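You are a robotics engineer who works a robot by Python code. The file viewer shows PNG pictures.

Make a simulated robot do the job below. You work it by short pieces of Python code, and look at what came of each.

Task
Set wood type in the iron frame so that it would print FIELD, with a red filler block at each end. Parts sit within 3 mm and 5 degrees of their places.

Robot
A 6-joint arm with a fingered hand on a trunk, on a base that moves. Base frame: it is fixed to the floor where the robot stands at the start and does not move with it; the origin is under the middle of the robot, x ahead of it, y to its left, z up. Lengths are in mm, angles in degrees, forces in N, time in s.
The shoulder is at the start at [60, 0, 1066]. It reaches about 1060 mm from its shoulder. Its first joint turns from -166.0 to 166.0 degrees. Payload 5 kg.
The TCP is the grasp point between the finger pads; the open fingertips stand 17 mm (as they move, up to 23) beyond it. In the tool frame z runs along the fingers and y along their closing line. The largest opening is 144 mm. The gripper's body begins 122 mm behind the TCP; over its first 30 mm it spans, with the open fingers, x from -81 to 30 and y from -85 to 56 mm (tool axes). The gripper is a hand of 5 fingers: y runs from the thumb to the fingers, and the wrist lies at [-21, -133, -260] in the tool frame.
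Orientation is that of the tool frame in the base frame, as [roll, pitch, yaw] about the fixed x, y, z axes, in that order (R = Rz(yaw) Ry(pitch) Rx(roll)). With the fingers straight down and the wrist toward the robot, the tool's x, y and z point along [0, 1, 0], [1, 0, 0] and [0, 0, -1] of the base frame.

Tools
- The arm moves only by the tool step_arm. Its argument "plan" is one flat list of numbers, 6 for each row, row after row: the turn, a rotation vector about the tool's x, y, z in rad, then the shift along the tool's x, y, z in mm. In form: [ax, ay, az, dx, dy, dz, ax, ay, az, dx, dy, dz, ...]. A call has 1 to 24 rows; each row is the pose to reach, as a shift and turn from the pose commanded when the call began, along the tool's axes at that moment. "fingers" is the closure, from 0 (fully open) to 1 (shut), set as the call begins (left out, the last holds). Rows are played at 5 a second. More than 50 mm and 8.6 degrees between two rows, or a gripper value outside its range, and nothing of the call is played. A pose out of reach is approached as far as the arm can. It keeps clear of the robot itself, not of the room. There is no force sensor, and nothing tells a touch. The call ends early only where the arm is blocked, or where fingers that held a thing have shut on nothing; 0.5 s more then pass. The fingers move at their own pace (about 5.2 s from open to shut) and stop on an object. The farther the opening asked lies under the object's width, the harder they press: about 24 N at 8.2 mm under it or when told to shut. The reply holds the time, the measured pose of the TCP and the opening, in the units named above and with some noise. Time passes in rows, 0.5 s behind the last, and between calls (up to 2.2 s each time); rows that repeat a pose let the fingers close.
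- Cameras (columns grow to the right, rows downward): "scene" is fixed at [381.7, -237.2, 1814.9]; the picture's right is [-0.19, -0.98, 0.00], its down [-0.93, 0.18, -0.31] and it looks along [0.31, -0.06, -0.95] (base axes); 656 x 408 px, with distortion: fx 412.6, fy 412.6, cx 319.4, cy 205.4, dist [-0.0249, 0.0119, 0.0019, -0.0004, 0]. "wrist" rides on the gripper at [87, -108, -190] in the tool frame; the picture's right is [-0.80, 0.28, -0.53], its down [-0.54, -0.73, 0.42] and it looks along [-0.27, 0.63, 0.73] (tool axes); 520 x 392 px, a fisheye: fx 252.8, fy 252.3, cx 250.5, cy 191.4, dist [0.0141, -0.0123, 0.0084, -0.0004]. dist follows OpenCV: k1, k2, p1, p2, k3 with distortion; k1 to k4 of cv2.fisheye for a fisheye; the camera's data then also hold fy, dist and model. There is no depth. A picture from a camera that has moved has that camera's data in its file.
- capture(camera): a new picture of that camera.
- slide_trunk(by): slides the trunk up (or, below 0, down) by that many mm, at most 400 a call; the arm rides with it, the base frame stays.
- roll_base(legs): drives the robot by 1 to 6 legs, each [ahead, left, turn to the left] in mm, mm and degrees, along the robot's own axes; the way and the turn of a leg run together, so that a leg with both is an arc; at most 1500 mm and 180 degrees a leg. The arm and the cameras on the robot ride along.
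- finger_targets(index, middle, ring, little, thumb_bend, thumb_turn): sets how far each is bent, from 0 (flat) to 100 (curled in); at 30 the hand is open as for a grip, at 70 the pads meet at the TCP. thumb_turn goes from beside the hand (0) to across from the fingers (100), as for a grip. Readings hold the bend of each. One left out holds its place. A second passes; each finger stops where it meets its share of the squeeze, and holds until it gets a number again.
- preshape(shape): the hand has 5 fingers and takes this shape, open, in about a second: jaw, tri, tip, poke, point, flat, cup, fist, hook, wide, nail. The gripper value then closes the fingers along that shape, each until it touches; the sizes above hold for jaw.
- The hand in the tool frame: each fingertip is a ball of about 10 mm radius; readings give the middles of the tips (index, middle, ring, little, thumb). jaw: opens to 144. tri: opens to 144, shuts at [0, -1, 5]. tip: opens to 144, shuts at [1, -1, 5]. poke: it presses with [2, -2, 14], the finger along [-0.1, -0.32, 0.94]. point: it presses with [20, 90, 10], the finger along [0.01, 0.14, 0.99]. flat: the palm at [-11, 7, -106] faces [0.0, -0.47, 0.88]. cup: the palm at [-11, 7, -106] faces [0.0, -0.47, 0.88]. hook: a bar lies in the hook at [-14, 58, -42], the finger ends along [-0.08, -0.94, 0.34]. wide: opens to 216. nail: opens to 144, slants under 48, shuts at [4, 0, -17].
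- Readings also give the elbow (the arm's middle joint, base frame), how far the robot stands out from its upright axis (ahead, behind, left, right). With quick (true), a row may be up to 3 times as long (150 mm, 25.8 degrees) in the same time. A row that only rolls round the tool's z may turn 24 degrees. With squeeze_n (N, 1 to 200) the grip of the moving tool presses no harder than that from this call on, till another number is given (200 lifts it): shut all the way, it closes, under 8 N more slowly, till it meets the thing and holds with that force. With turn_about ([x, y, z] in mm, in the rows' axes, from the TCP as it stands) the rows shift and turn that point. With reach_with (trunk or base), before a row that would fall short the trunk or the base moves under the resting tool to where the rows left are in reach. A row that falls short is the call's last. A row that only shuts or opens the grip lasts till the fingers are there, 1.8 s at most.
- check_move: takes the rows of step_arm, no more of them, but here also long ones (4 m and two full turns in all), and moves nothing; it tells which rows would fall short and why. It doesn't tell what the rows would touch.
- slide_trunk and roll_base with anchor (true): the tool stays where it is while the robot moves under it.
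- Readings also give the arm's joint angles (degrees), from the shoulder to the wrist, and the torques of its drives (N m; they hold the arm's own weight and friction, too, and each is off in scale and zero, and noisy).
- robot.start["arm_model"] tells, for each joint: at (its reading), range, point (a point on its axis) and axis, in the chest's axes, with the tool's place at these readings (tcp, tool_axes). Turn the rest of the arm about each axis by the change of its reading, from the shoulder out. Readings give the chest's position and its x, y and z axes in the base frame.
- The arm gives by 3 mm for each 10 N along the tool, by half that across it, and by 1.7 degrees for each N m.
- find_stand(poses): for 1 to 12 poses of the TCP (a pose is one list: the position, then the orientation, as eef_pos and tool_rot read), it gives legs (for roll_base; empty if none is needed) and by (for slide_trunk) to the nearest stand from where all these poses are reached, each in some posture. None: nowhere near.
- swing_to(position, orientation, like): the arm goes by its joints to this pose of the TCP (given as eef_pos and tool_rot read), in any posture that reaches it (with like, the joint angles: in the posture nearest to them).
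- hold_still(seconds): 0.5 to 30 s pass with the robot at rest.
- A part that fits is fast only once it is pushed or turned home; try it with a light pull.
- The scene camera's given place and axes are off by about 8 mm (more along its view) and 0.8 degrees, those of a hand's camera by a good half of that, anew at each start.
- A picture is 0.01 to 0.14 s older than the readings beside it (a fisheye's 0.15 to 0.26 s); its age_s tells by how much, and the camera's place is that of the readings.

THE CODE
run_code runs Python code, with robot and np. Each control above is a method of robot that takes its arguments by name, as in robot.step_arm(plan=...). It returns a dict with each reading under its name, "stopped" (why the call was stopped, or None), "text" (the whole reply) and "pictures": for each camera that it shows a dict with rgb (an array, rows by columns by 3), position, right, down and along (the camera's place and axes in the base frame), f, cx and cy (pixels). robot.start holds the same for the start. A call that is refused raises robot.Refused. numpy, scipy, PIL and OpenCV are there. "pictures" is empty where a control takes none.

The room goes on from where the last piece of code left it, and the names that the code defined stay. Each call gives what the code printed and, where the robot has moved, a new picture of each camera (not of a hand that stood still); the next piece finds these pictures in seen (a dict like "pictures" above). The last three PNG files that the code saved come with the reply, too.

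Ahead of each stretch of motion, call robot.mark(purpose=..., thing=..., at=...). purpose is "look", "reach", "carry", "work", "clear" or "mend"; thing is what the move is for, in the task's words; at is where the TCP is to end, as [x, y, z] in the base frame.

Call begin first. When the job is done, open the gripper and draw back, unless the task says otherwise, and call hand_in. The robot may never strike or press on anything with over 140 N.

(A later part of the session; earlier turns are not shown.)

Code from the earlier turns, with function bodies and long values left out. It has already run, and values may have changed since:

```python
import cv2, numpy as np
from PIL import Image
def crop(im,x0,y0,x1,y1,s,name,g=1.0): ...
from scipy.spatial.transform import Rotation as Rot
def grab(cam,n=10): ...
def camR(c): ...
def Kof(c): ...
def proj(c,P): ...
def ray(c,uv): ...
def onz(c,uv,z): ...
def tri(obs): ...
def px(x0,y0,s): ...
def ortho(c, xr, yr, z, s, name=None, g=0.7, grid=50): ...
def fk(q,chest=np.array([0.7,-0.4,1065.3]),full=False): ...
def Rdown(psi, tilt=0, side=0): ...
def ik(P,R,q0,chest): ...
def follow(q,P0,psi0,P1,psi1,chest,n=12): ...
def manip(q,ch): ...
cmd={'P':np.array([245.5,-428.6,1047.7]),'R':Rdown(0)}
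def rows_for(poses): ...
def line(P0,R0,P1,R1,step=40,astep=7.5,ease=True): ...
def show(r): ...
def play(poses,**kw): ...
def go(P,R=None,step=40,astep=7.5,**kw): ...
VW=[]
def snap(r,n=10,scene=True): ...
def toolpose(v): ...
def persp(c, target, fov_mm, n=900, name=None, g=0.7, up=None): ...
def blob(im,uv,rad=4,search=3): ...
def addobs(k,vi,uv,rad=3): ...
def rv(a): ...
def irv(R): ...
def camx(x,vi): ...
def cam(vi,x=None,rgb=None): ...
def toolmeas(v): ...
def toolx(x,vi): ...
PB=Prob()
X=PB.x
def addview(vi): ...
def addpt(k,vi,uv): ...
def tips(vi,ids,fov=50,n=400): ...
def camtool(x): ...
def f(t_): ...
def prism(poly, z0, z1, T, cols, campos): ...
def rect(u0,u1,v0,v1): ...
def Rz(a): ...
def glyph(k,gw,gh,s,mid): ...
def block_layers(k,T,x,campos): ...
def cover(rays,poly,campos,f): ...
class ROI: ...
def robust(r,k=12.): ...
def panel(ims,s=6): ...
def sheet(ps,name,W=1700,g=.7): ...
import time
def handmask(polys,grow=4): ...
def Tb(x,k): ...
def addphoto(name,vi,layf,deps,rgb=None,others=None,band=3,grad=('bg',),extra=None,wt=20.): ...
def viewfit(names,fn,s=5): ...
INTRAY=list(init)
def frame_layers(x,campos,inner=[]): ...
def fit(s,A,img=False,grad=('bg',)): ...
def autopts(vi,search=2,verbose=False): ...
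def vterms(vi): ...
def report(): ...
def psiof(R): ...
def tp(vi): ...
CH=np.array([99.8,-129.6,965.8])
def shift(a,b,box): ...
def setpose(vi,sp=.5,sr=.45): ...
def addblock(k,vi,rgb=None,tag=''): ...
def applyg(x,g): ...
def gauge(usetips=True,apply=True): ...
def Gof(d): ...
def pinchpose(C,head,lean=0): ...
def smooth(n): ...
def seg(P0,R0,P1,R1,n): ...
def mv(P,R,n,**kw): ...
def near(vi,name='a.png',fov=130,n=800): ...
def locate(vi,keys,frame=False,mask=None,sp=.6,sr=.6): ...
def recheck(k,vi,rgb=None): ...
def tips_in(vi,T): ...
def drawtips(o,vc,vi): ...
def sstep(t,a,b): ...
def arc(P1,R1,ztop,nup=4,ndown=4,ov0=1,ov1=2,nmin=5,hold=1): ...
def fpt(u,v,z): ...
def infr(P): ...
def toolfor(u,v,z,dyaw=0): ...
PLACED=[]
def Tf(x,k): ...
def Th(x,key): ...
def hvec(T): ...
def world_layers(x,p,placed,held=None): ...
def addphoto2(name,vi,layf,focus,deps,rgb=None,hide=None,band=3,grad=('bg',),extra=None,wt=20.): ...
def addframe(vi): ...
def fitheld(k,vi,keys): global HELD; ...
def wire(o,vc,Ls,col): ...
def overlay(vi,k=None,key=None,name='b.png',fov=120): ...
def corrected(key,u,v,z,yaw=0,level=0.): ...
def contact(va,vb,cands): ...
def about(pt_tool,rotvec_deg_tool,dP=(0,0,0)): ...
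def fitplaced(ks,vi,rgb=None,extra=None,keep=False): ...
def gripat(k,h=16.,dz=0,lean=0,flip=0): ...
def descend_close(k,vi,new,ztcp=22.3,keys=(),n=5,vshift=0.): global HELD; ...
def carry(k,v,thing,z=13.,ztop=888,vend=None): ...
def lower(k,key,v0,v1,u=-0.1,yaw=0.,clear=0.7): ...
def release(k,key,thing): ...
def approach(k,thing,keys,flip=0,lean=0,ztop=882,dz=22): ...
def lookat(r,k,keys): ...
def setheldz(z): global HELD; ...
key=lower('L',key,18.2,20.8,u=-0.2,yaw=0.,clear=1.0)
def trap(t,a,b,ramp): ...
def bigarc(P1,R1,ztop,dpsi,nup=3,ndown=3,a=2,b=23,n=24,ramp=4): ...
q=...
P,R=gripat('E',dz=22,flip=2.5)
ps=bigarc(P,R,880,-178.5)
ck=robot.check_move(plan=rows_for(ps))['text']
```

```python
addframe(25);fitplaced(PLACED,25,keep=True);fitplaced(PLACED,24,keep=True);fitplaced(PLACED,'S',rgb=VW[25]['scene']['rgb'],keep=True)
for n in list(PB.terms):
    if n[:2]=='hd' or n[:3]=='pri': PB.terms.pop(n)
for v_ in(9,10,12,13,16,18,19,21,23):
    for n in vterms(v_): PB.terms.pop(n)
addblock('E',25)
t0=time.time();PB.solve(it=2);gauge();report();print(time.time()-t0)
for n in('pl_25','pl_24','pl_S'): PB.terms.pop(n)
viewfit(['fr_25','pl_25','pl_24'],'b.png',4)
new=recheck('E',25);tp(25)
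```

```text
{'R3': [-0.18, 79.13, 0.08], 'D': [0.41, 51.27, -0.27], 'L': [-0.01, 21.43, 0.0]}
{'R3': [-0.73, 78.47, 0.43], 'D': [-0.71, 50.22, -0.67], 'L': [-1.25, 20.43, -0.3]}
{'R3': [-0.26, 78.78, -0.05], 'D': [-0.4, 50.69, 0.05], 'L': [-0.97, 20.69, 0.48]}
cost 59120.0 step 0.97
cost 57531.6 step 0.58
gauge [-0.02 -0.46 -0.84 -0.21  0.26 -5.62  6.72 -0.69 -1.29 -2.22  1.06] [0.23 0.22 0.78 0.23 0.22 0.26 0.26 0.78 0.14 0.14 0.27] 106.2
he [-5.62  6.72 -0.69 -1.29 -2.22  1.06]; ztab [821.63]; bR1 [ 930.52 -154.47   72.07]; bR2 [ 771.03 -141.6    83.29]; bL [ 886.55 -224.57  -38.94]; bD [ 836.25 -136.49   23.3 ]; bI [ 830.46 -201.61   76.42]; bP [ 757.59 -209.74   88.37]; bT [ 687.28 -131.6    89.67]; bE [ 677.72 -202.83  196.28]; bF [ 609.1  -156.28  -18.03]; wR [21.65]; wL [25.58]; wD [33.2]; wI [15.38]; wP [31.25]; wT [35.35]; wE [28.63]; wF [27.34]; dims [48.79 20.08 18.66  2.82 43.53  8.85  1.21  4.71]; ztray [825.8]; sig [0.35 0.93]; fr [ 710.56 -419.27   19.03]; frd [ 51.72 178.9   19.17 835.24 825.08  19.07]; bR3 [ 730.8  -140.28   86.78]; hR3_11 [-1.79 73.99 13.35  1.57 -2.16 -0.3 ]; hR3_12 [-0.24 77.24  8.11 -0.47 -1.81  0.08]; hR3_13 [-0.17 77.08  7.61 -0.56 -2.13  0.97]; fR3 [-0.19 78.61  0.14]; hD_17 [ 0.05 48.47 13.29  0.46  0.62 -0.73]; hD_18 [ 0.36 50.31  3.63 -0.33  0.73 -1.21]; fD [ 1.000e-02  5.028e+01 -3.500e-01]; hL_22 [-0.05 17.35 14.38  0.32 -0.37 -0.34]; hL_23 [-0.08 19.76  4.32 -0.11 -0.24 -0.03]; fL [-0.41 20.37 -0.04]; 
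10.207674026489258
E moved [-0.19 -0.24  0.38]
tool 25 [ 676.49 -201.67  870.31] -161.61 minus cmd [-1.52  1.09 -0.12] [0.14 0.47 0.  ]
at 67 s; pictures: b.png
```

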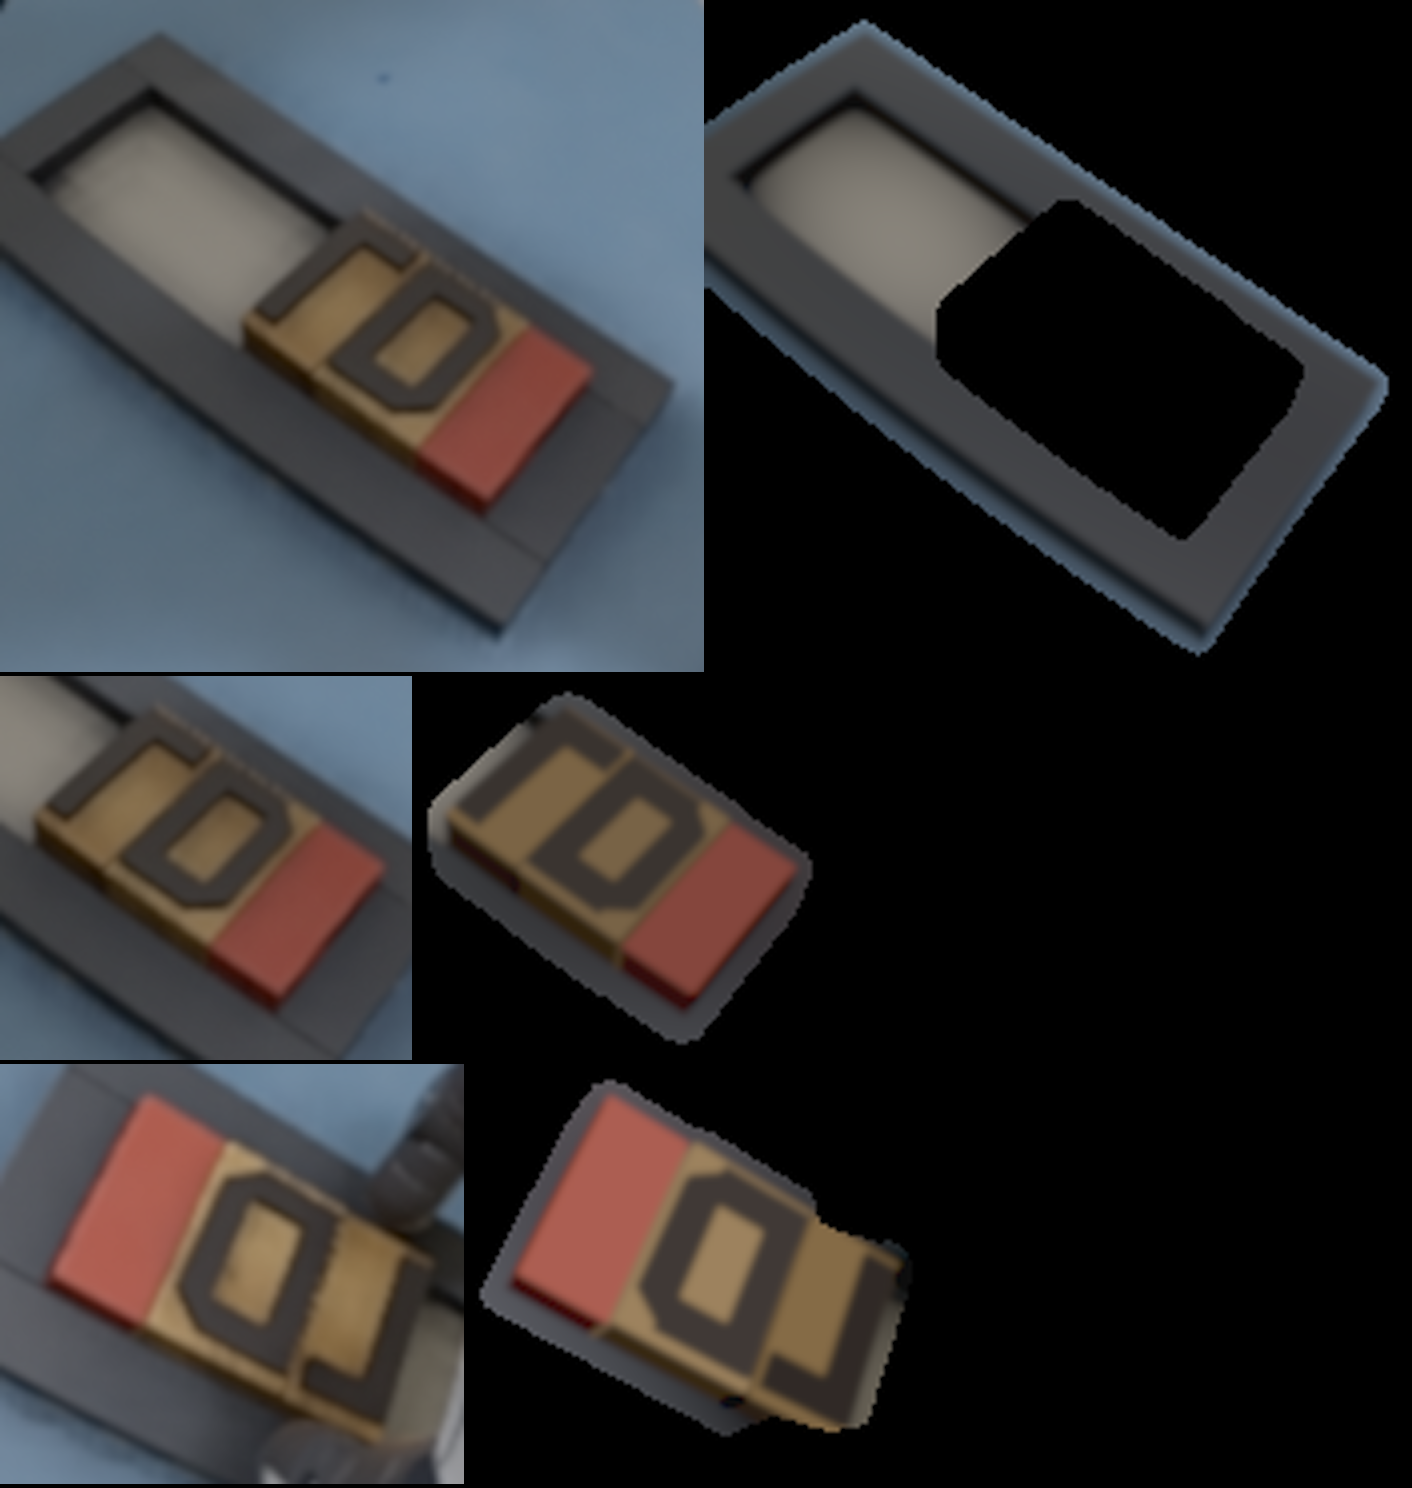

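```python
descend_close('E',25,new,keys=['P','I'])
```

```text
{'stopped': None, 'time': 68.1, 'eef_pos': [677.4, -202.7, 849.0], 'tool_rot': [-179.8, 0.1, -71.6], 'opening': 56.8, 'fingertips': [[-0.1, 39.5, 6.0], [-12.7, -4.9, -66.7], [-34.8, -10.0, -79.7], [-51.3, -11.8, -88.2], [0.3, -39.9, 6.3]], 'bend': [53.0, 93.0, 95.0, 96.0, 55.0, 100.0], 'joint angles': [1.0, 36.6, 0.0, 75.1, -58.6, 129.7, 114.6], 'joint torques': [-0.05, -31.49, 0.04, -13.56, -0.54, 0.73, 0.24], 'chest position': [99.4, -129.3, 965.0]}
cmd [ 679.2 -204.1  848.2] [180.    0.  -71.6]
{'stopped': None, 'time': 69.4, 'eef_pos': [678.1, -203.0, 847.4], 'tool_rot': [-179.8, 0.1, -71.6], 'opening': 48.7, 'fingertips': [[0.2, 34.0, 4.8], [-11.9, -6.2, -75.5], [-35.1, -9.5, -85.7], [-51.5, -10.2, -94.8], [-0.6, -32.0, 4.0]], 'bend': [56.0, 97.0, 99.0, 100.0, 57.0, 100.0], 'joint angles': [1.0, 36.6, 0.0, 75.2, -58.6, 129.7, 114.7], 'joint torques': [-0.09, -31.04, -0.15, -13.69, -0.6, 0.75, 0.27], 'chest position': [99.4, -129.3, 965.0]}
cmd [ 679.2 -204.1  848.2] [180.    0.  -71.6]
view 26
tool 26 [ 677.71 -203.12  848.16] -161.61 minus cmd [-1.52  0.94 -0.06] [0.18 0.11 0.  ]
E moved [-1.85 -0.06  0.12]
[[32.3, 2.1, 17.6], [-33.7, -1.0, 18.3]]
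[-0.72  1.65 22.37]
at 69 s; pictures: scene, wrist, a.png
```

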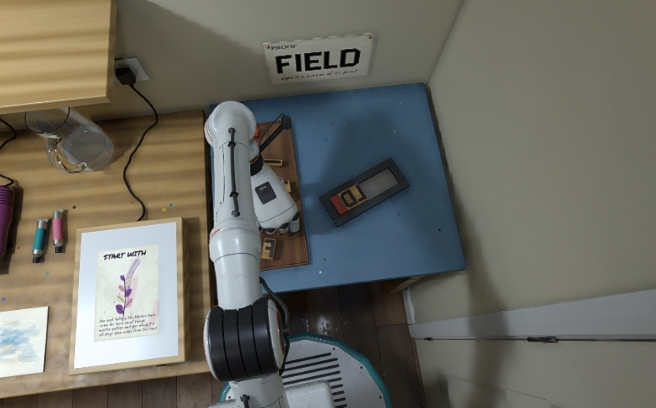

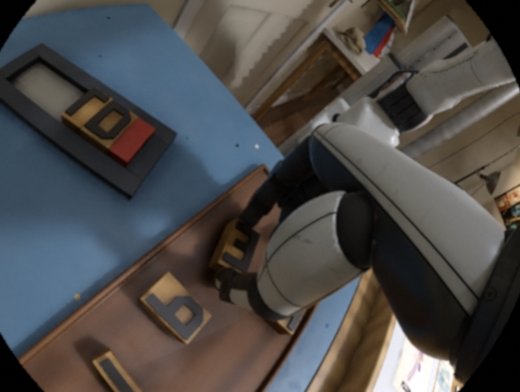

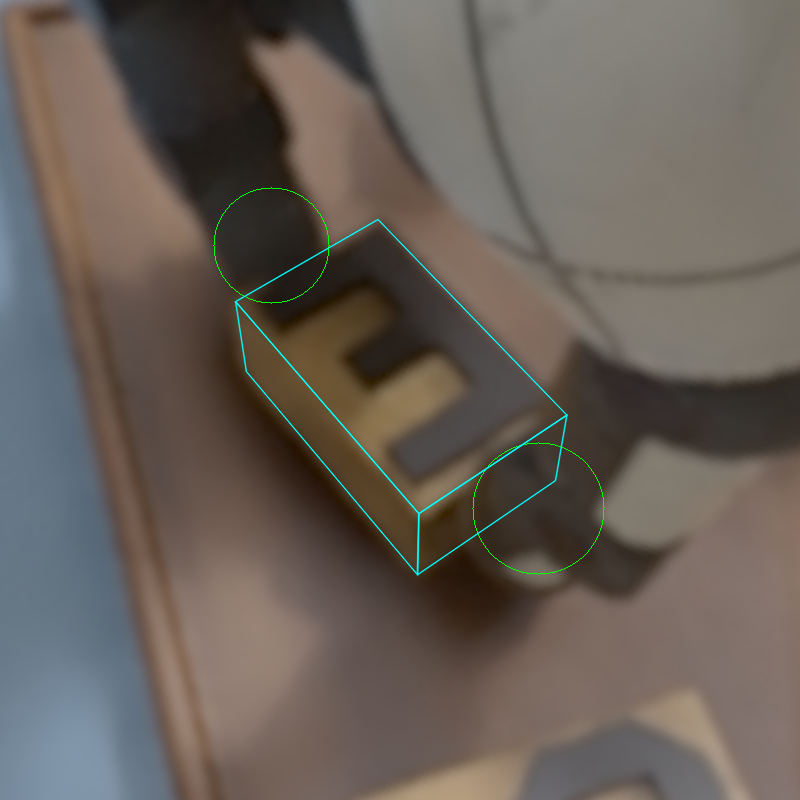

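```python
robot.mark(purpose='carry',thing='wood type E',at=toolfor(0,-7.3,830)[0].round(1).tolist())
P,R=toolfor(0.8,-10,839.5)
dps=(psiof(R)-psiof(cmd['R']))%360;print(dps)
ps=bigarc(P+[0,0,22],Rz(179-dps)@R,886,179,nup=4,ndown=2,a=3,b=24)
ck=robot.check_move(plan=rows_for(ps))['text'];print(ck)
assert ck.startswith('every row')
r=play(ps,quick=True)
assert r['opening']>40 and not r['stopped']
P0,R0=cmd['P'],cmd['R']
r=play([(P0+(P-P0)*sstep(t,0,5),Rz((dps-179)*sstep(t,0,2))@R0) for t in range(1,7)])
INTRAY.remove('E');snap(r);vi=len(VW)-1
key=fitheld('E',vi,INTRAY);overlay(vi,'E',key)
```

```text
182.63778092944017
every row is in reach
fingertips at the last pose, as now bent (base frame): [[744.0, -418.0, 878.0], [709.0, -442.0, 959.0], [712.0, -465.0, 970.0], [717.0, -480.0, 979.0], [681.0, -438.0, 879.0]]
{'stopped': None, 'time': 75.0, 'eef_pos': [711.4, -428.2, 883.2], 'tool_rot': [-180.0, 0.5, 107.5], 'opening': 48.7, 'fingertips': [[0.2, 34.0, 4.8], [-12.1, -2.8, -83.0], [-36.1, -5.9, -93.8], [-53.0, -7.5, -100.3], [-0.6, -32.0, 4.0]], 'bend': [56.0, 100.0, 100.0, 100.0, 57.0, 100.0], 'joint angles': [39.5, 22.1, 0.0, 92.2, 24.4, 59.4, -95.2], 'joint torques': [-0.26, -29.33, -0.03, -16.95, 2.17, 0.02, 0.31], 'chest position': [99.4, -129.7, 964.9]}
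cmd [ 712.7 -428.3  883.9] [180.    0.2 107.4]
{'stopped': None, 'time': 76.4, 'eef_pos': [710.8, -427.2, 861.2], 'tool_rot': [180.0, 0.1, 111.2], 'opening': 48.7, 'fingertips': [[0.2, 34.0, 4.8], [-12.1, -2.8, -83.0], [-36.1, -5.9, -93.8], [-53.0, -7.5, -100.3], [-0.6, -32.0, 4.0]], 'bend': [56.0, 100.0, 100.0, 100.0, 57.0, 100.0], 'joint angles': [40.0, 24.8, 0.0, 91.7, 25.7, 60.8, -101.0], 'joint torques': [0.01, -29.38, -0.3, -16.98, 2.14, 0.48, 0.24], 'chest position': [99.4, -129.7, 964.9]}
cmd [ 712.7 -428.3  861.9] [180.    0.2 111. ]
view 27
tool 27 [ 712.09 -427.95  859.77] 21.26 minus cmd [-0.64  0.37 -2.09] [0.44 0.   0.24]
held u,v,z,yaw,roll,pitch: before [ 0.37 -9.27 12.33  0.23  0.41 -0.14] fit [ 0.7  -9.44 12.78  1.19 -0.24 -0.98] in tool [-0.89  1.98 21.91]
at 76 s; pictures: scene, wrist, b.png
```

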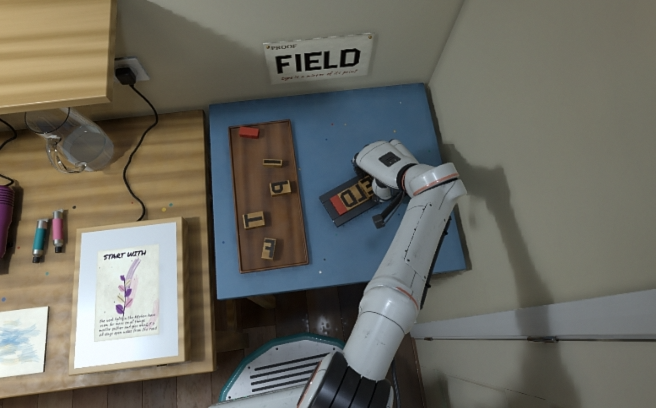

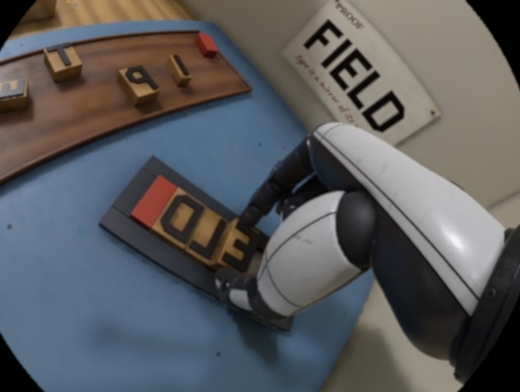

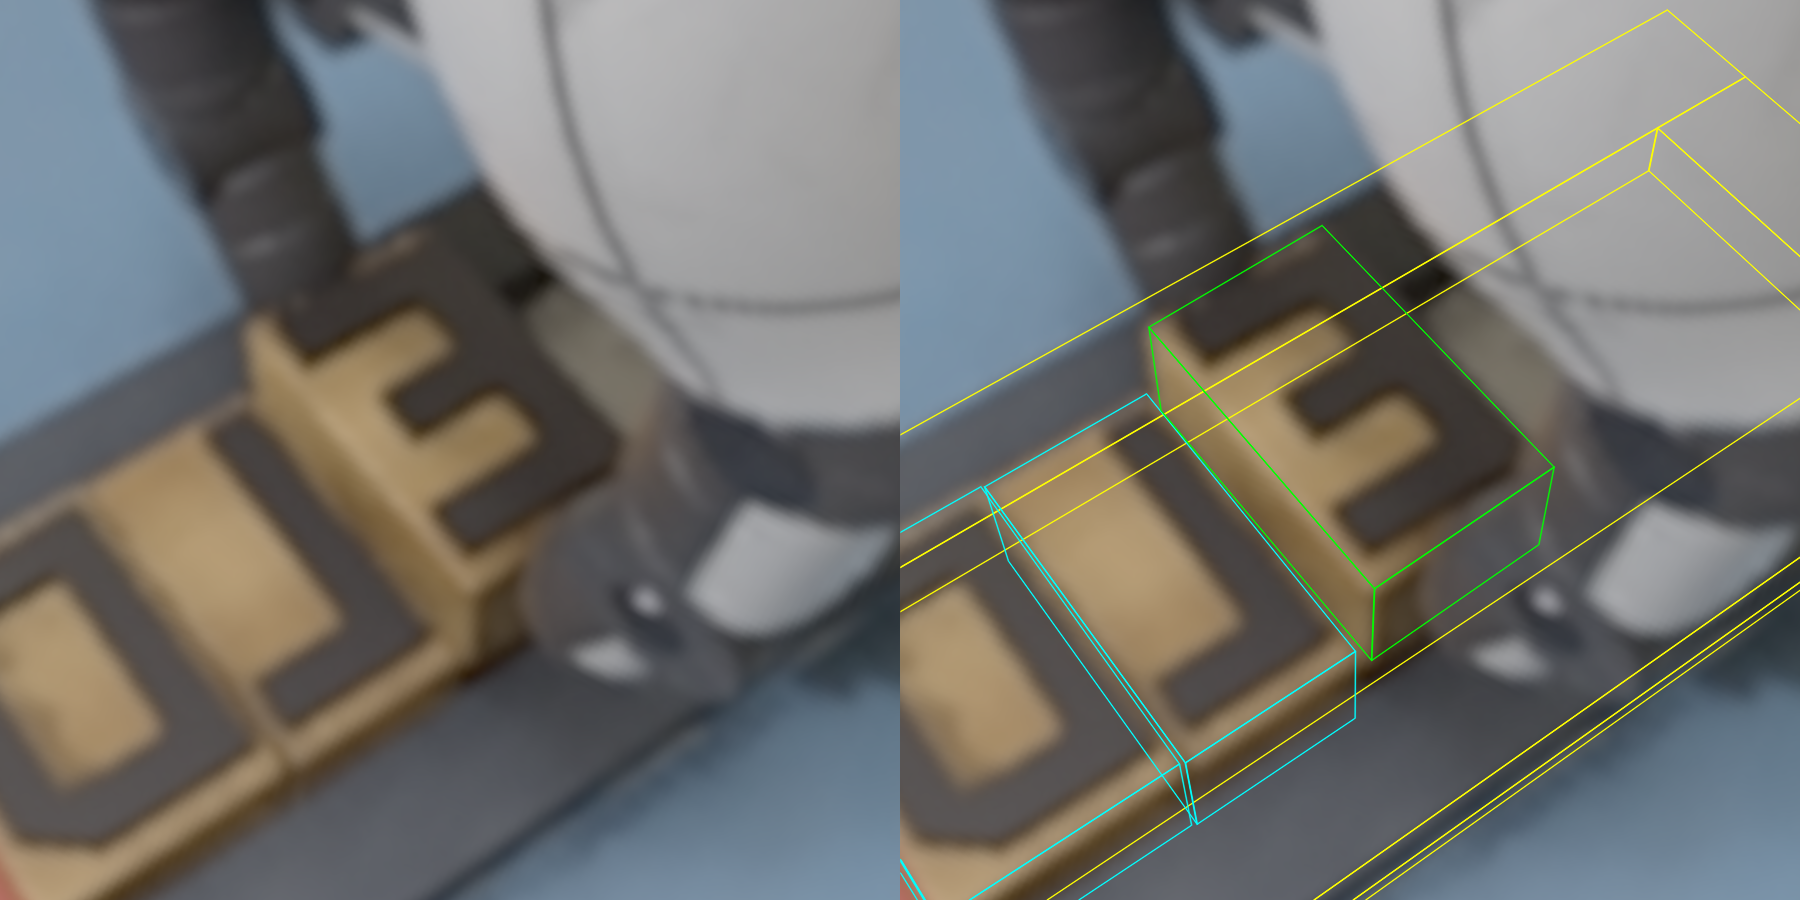

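```python
def lower(k,key,v0,v1,u=-0.1,yaw=0.,zcmd=852.7):
    va=len(VW)-1;P0,R0=cmd['P'],cmd['R'];z=X[key][2]+zcmd-P0[2]
    P1,R1=corrected(key,u,v0,z,yaw);P2,_=corrected(key,u,v1,z,yaw);rvv=Rot.from_matrix(R0.T@R1).as_rotvec()
    ps=[(P0+(P1-P0)*[sstep(t,0,2),sstep(t,0,2),sstep(t,.7,5)]+(P2-P1)*sstep(t,4,7),R0@Rot.from_rotvec(rvv*sstep(t,0,2)).as_matrix()) for t in range(1,8)]
    r=play(ps);snap(r);vi=len(VW)-1
    key=fitheld(k,vi,INTRAY);contact(va,vi,[np.array(q_) for q_ in([0,-32,16],[0,25,20])]);overlay(vi,k,key);return key
key=lower('E',key,-9.2,-7.2,u=0.0)
```

```text
{'stopped': None, 'time': 77.9, 'eef_pos': [711.1, -426.7, 852.7], 'tool_rot': [179.9, -0.3, 110.0], 'opening': 47.9, 'fingertips': [[0.2, 34.0, 4.8], [-12.1, -2.8, -83.0], [-36.1, -5.9, -93.8], [-53.0, -7.5, -100.3], [-0.6, -32.0, 4.0]], 'bend': [56.0, 100.0, 100.0, 100.0, 58.0, 100.0], 'joint angles': [39.8, 24.8, 0.0, 93.1, 27.0, 58.8, -100.3], 'joint torques': [0.49, -29.45, -0.19, -15.43, 1.79, 0.34, 0.21], 'chest position': [99.5, -129.7, 964.9]}
cmd [ 711.3 -426.4  852.7] [180.    0.2 109.8]
view 28
tool 28 [ 711.61 -427.11  850.92] 20.05 minus cmd [ 0.28 -0.72 -1.78] [0.49 0.3  0.22]
held u,v,z,yaw,roll,pitch: before [ 0.41 -8.48  3.92 -0.02 -0.08 -0.7 ] fit [ 0.7  -8.75  4.37  0.18 -1.37 -0.96] in tool [-1.17  2.27 21.47]
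[  0 -32  16] [1.1 0.3 1.6] [ 0.1  2.2 -2.  -0.5  0.8 -0.1] 9.8
[ 0 25 20] [1.  0.3 1.4] [-0.2  2.1 -2.3 -0.7  0.7 -0.1] 10.4
at 78 s; pictures: scene, wrist, b.png
```

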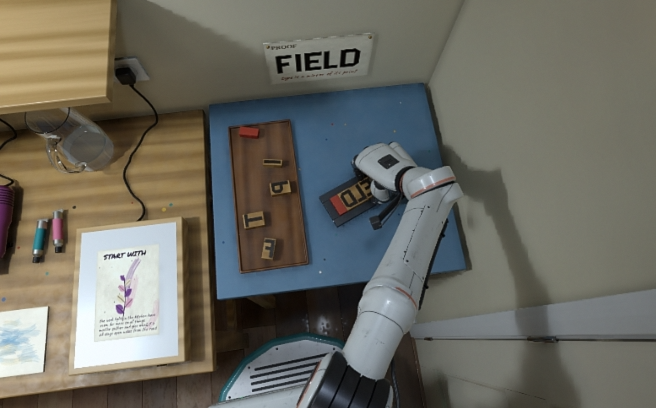

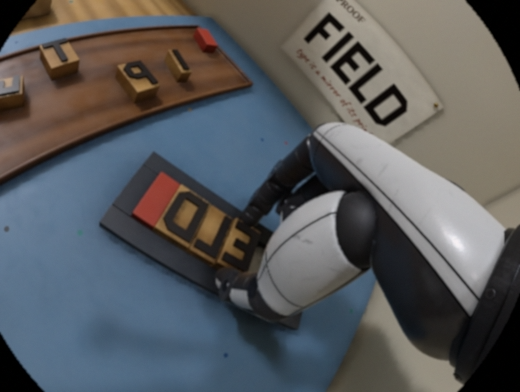

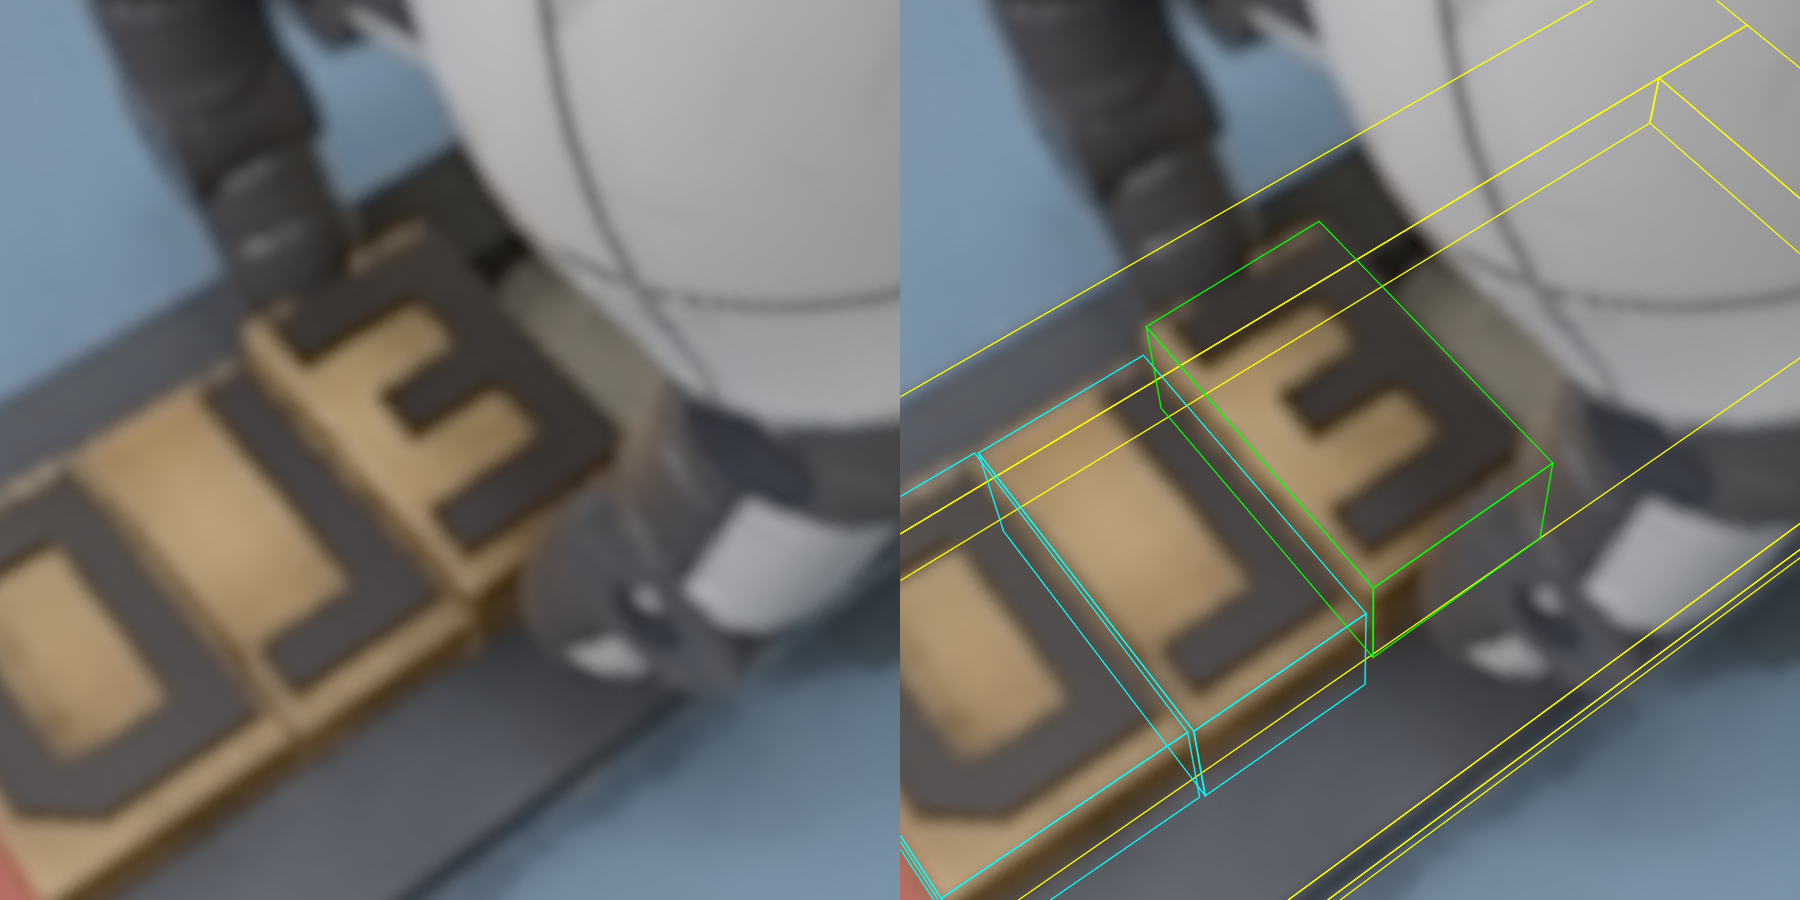

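```python
def nudge(du,dv,dz=0,n=2):
    return mv(cmd['P']+Rz(X['fr'][2])@[du,dv,dz],cmd['R'],n)
r=nudge(-0.3,1.2,0.2);X[key][1]+=1.2
release('E',key,'wood type E')
vi,new=approach('I','wood type I',['T','P','F','R1'])
```

```text
{'stopped': None, 'time': 78.6, 'eef_pos': [710.6, -425.3, 853.2], 'tool_rot': [179.8, -0.2, 110.0], 'opening': 47.7, 'fingertips': [[0.2, 34.0, 4.8], [-12.1, -2.8, -83.0], [-36.1, -5.9, -93.8], [-53.0, -7.5, -100.3], [-0.6, -32.0, 4.0]], 'bend': [56.0, 100.0, 100.0, 100.0, 58.0, 100.0], 'joint angles': [39.8, 24.5, 0.0, 93.4, 27.1, 58.6, -100.3], 'joint torques': [-0.17, -29.38, -0.14, -14.78, 1.73, 0.89, 0.41], 'chest position': [99.6, -129.8, 964.9]}
cmd [ 710.7 -425.4  852.9] [180.    0.2 109.8]
{'stopped': None, 'time': 80.1, 'eef_pos': [708.9, -426.9, 854.3], 'tool_rot': [-180.0, -0.2, 109.9], 'opening': 57.4, 'fingertips': [[0.4, 38.3, 5.8], [-12.8, -4.9, -68.2], [-36.0, -9.4, -81.2], [-52.4, -11.4, -91.8], [0.6, -38.9, 3.8]], 'bend': [54.0, 93.0, 96.0, 98.0, 54.0, 100.0], 'joint angles': [39.8, 24.4, 0.0, 93.4, 26.9, 58.8, -100.1], 'joint torques': [-0.22, -29.32, -0.2, -16.7, 2.15, 0.32, 0.26], 'chest position': [99.4, -129.7, 964.9]}
cmd [ 710.7 -425.4  853.9] [180.    0.2 109.8]
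view 29
tool 29 [ 709.72 -425.36  852.26] 20.03 minus cmd [-0.94  0.   -1.64] [0.44 0.23 0.19]
{'R3': [-0.3, 78.25, -0.56], 'D': [-0.21, 49.9, -0.29], 'L': [-0.59, 20.07, 0.39], 'E': [-0.65, -7.86, 0.04]}
R1 moved [ 0.24 -0.04  0.23]
I moved [-0.09  0.06 -0.26]
P moved [ 0.13 -0.04 -0.22]
T moved [ 0.02  0.25 -0.19]
F moved [ 0.09  0.18 -0.36]
{'stopped': None, 'time': 83.3, 'eef_pos': [829.2, -201.5, 870.0], 'tool_rot': [-179.8, -0.1, 165.9], 'opening': 58.4, 'fingertips': [[0.4, 38.3, 5.8], [-11.5, -5.9, -67.3], [-34.5, -10.1, -78.2], [-51.5, -12.3, -88.6], [-0.3, -39.5, 3.9]], 'bend': [53.0, 93.0, 95.0, 96.0, 53.0, 100.0], 'joint angles': [17.2, 45.6, 0.0, 57.3, 7.3, 98.0, -130.2], 'joint torques': [-0.15, -36.82, -0.06, -16.04, 2.69, 1.24, 0.32], 'chest position': [100.3, -129.9, 965.3]}
cmd [ 831.  -201.6  870.1] [180.    0.  165.9]
view 30
code22:24: RuntimeWarning: Mean of empty slice.
  B=np.stack(B,-1).astype(float);Bm=B[s.mask];y0=s.im[s.mask];y=(y0/255)**GAM;mu=y.mean(0)
numpy/_core/_methods.py:136: RuntimeWarning: invalid value encountered in divide
  ret = um.true_divide(
tool 30 [ 829.78 -200.62  870.  ] 75.99 minus cmd [-1.18  0.99 -0.1 ] [-0.85  0.3   0.07]
I moved [-0.01 -0.32  0.16]
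[[39.3, 1.0, 37.8], [-38.4, 1.1, 40.9]]
at 83 s; pictures: scene, wrist, b.png, a.png
```

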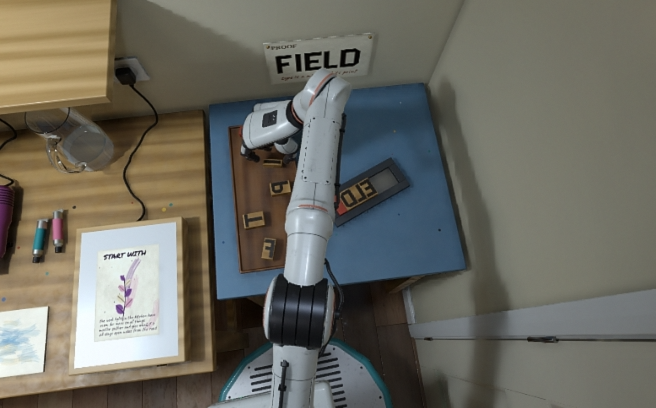

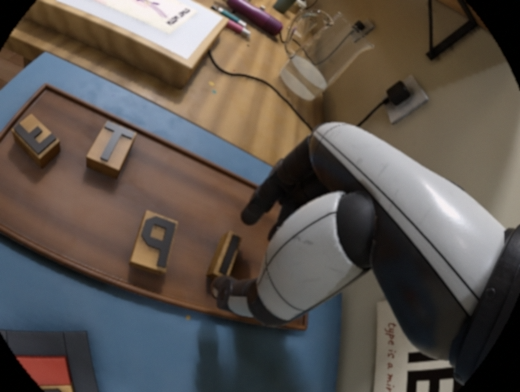

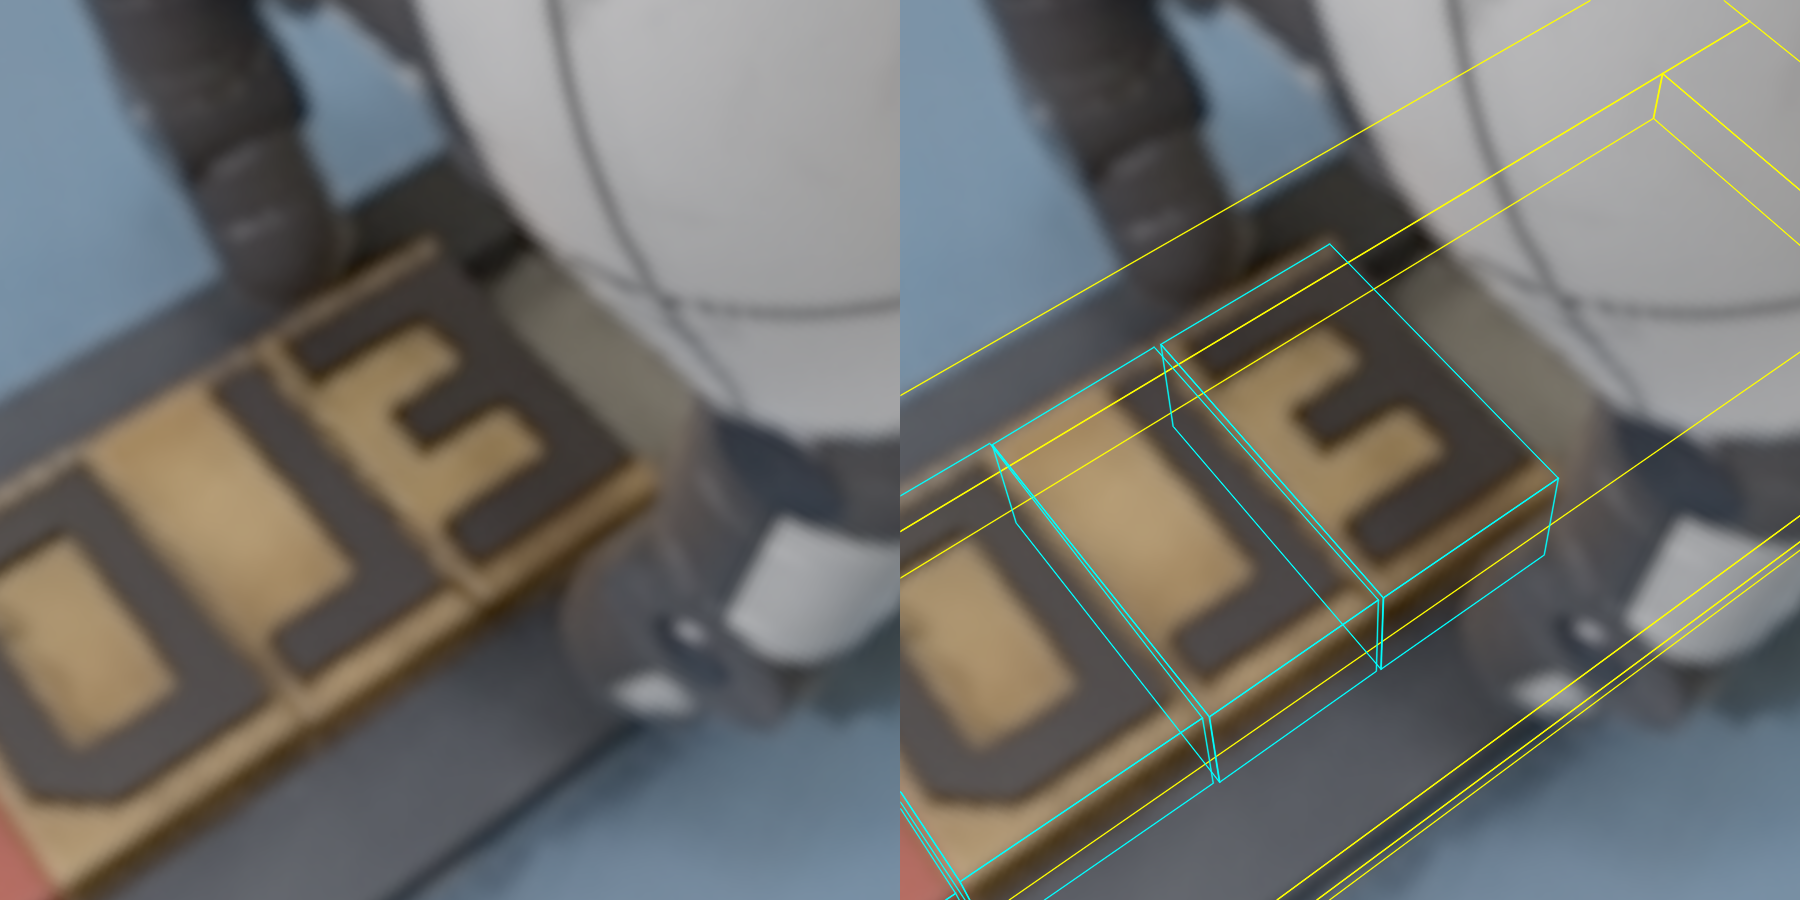

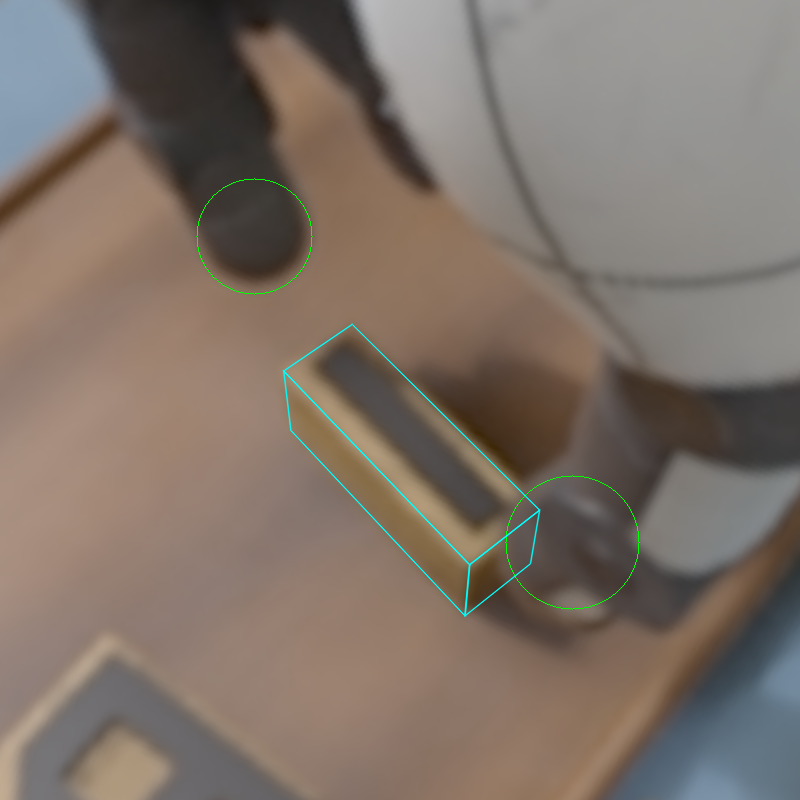

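```python
import warnings;warnings.filterwarnings('ignore')
descend_close('I',vi,new,ztcp=22,keys=['T','P','F'])
```

```text
{'stopped': None, 'time': 84.6, 'eef_pos': [830.9, -202.0, 847.2], 'tool_rot': [-179.7, -0.1, 165.7], 'opening': 58.4, 'fingertips': [[0.4, 38.3, 5.8], [-11.5, -5.9, -67.3], [-34.5, -10.1, -78.2], [-51.5, -12.3, -88.6], [-0.3, -39.5, 3.9]], 'bend': [53.0, 93.0, 95.0, 96.0, 53.0, 100.0], 'joint angles': [17.3, 46.7, 0.0, 58.6, 8.6, 95.5, -130.6], 'joint torques': [-0.47, -36.94, -0.17, -15.85, 2.68, 1.27, 0.22], 'chest position': [100.4, -129.9, 965.3]}
cmd [ 831.8 -202.7  847.9] [180.    0.  165.9]
{'stopped': None, 'time': 85.9, 'eef_pos': [831.0, -202.0, 847.6], 'tool_rot': [-179.7, -0.1, 165.7], 'opening': 46.1, 'fingertips': [[0.1, 31.7, 6.0], [-12.1, -5.7, -75.8], [-34.5, -10.1, -84.9], [-50.5, -10.5, -93.1], [0.2, -35.4, 4.9]], 'bend': [57.0, 97.0, 98.0, 99.0, 57.0, 100.0], 'joint angles': [17.3, 46.6, 0.0, 58.6, 8.7, 95.5, -130.6], 'joint torques': [-0.28, -36.02, -0.36, -15.98, 2.63, 1.3, 0.24], 'chest position': [100.3, -129.9, 965.3]}
cmd [ 831.8 -202.7  847.9] [180.    0.  165.9]
view 31
tool 31 [ 830.85 -202.1   847.41] 75.72 minus cmd [-0.93  0.58 -0.49] [-0.72  0.11 -0.19]
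I moved [-0.08 -1.73  0.42]
[[32.9, -0.7, 15.2], [-34.1, 0.7, 17.2]]
[ 0.18 -1.05 21.62]
at 86 s; pictures: scene, wrist, a.png
```

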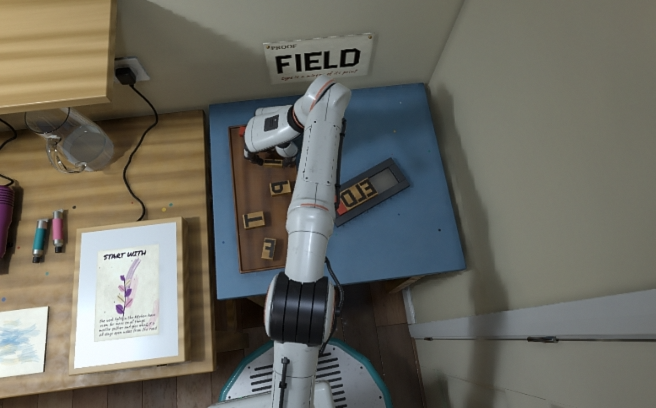

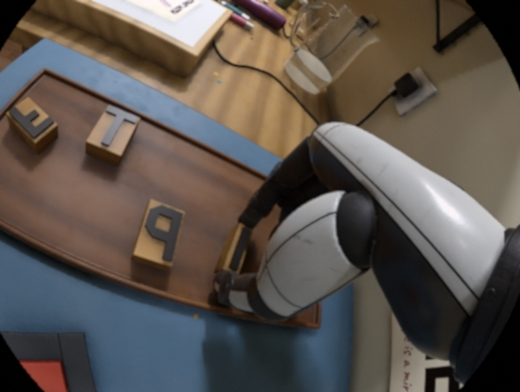

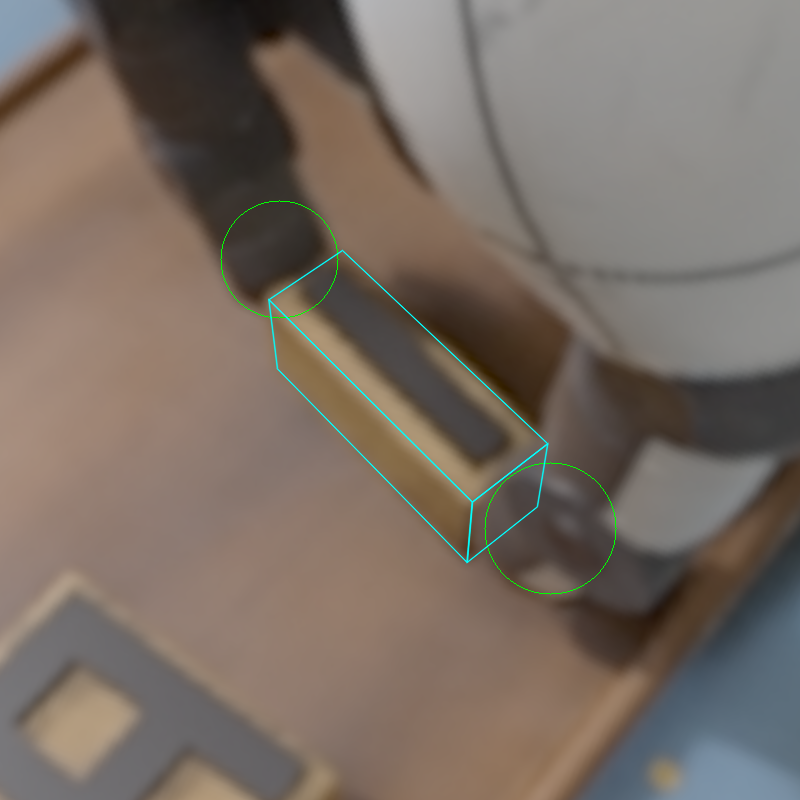

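```python
key=carry('I',-32.8,'wood type I',z=14.5)
```

```text
17
{'stopped': None, 'time': 89.5, 'eef_pos': [721.8, -451.4, 860.4], 'tool_rot': [-179.5, 0.2, 108.1], 'opening': 46.3, 'fingertips': [[0.1, 31.7, 6.0], [-11.9, -2.9, -83.2], [-35.5, -6.2, -92.3], [-52.4, -8.0, -100.9], [0.3, -33.4, 4.1]], 'bend': [57.0, 100.0, 100.0, 100.0, 57.0, 100.0], 'joint angles': [40.4, 27.4, 0.0, 87.6, 24.0, 60.3, -96.7], 'joint torques': [-0.08, -31.33, -0.17, -16.61, 2.17, 0.1, 0.2], 'chest position': [100.0, -130.3, 964.1]}
cmd [ 723.3 -449.8  861.2] [-1.793e+02  1.000e-01  1.079e+02]
view 32
tool 32 [ 723.31 -450.25  862.64] 18.19 minus cmd [-0.   -0.49  1.46] [0.41 0.07 0.27]
held u,v,z,yaw,roll,pitch: before [  0.66 -33.11  15.96   0.27   0.41  -0.07] fit [  1.67 -33.05  15.93   0.28   0.47  -0.29] in tool [ 0.26 -0.04 21.64]
at 90 s; pictures: scene, wrist, b.png
```

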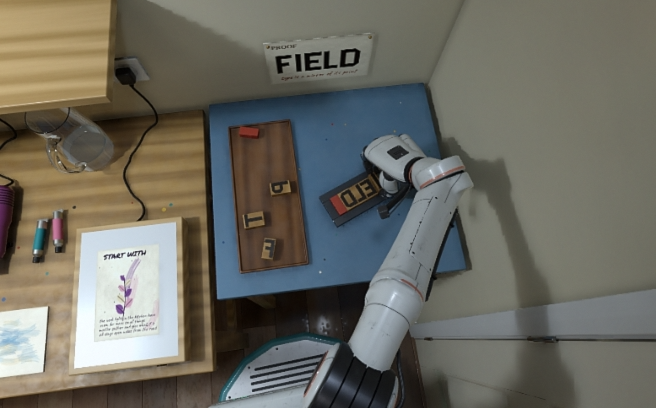

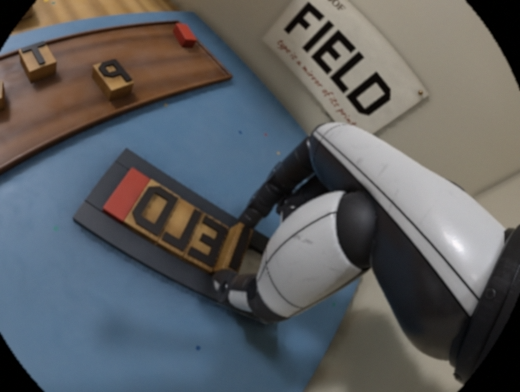

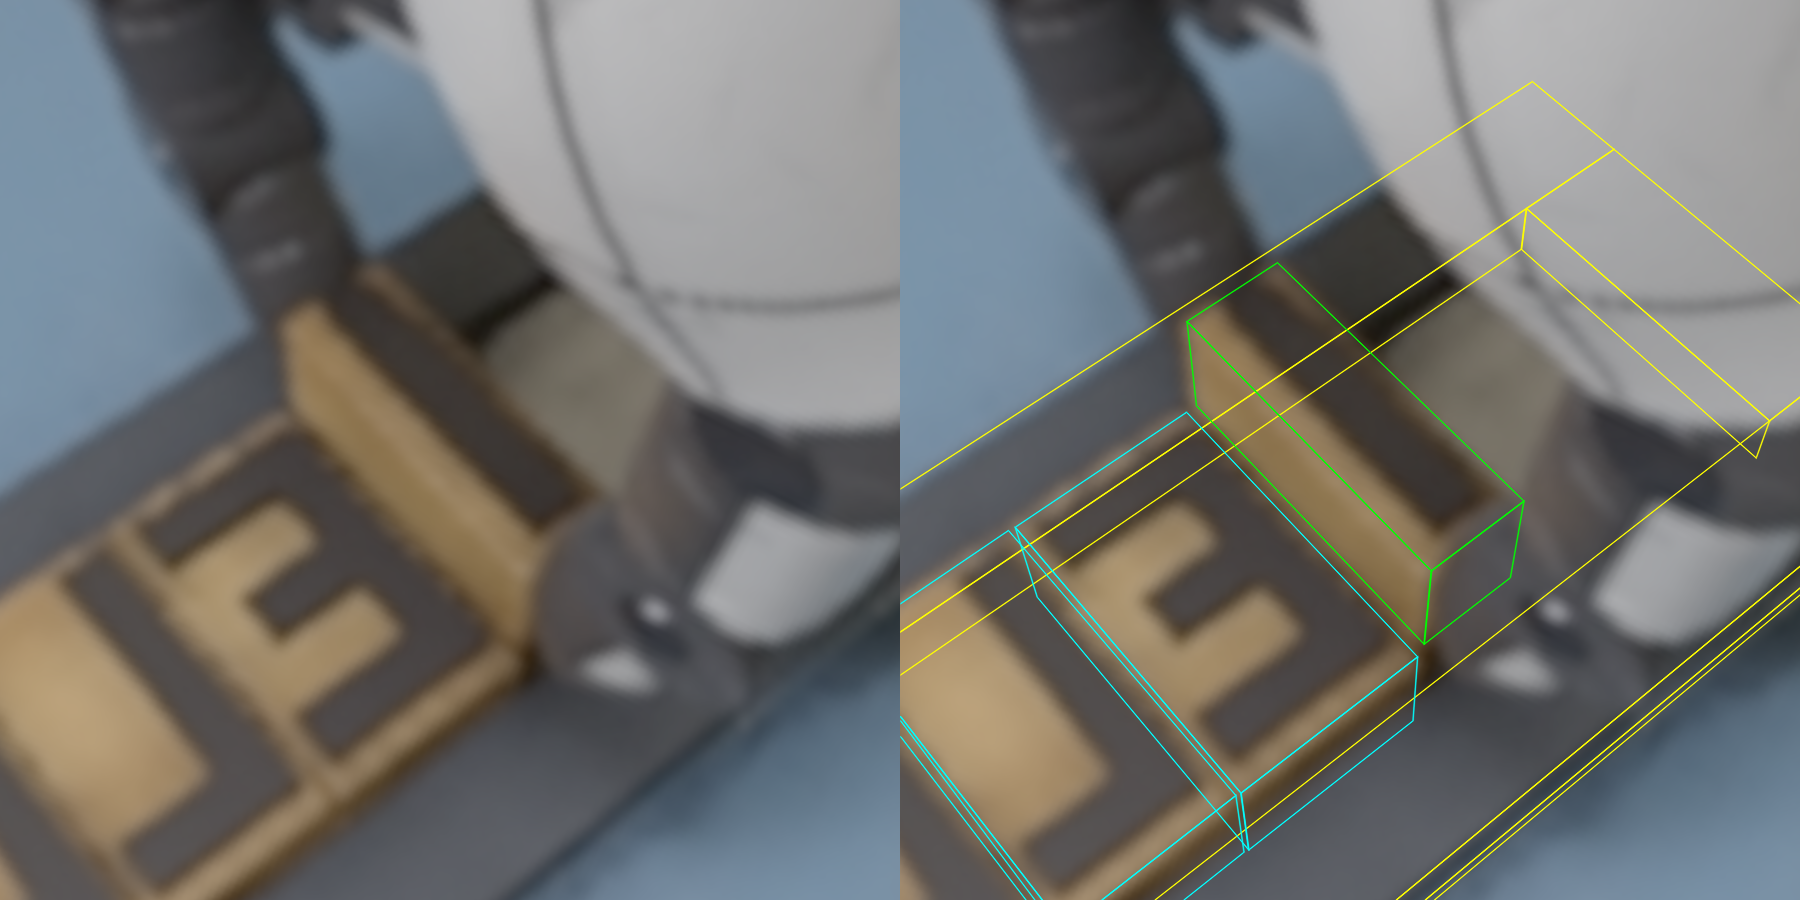

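```python
def refit(k,key,vi):
    pl=list(PLACED);nm='plc_%d'%vi
    addphoto2(nm,vi,lambda x,p:world_layers(x,p,pl),lambda x,p:[block_layers(j,Tf(x,j),x,p)[0] for j in pl],['dims','fr','frd'],hide=lambda x,p:block_layers(k,Th(x,key),x,p),grad=('floor','ft'),band=4)
    setpose(vi,.3,.3)
    P,R=toolx(X,vi);T=Th(X,key);H=(R.T@T[0],R.T@(T[1]-P))
    PB.solve([n for n in vterms(vi) if n[:2]!='hd' and n[:3]!='pri'],lambda d:d=='cam%d'%vi,verbose=False)
    P,R=toolx(X,vi);X[key]=hvec((R@H[0],P+R@H[1]));tp(vi);print(X[key].round(2));PB.terms.pop(nm)
vi=len(VW)-1;print(toolmeas(VW[vi])[2]);refit('I',key,vi)
def sceneview(vi,k=None,key=None,name='a.png',v=-20,fov=140):
    c=cam('S',rgb=VW[vi]['scene']['rgb']);o,vc=persp(c,fpt(0,v,845),fov,850,up=Rz(X['fr'][2])[:,0],g=.6);raw=o.copy();p=vc['position']
    wire(o,vc,frame_layers(X,p)[1:],(255,255,0))
    for j in PLACED: wire(o,vc,[L[:1] for L in block_layers(j,Tf(X,j),X,p)],(0,255,255))
    if k: wire(o,vc,[L[:1] for L in block_layers(k,Th(X,key),X,p)],(0,255,0))
    Image.fromarray(np.hstack([raw,o])).save(name)
sceneview(vi,'I',key);overlay(vi,'I',key)
```

```text
[array([ 721.8, -451.4,  860.4]), array([ 723.16069511, -450.58206426,  859.17225053]), array([ 722.67045545, -450.73301698,  861.15852603])]
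tool 32 [ 723.33 -450.22  862.67] 18.2 minus cmd [ 0.01 -0.47  1.49] [0.43 0.1  0.28]
[  1.68 -33.02  15.96   0.28   0.51  -0.27]
at 90 s; pictures: a.png, b.png
```

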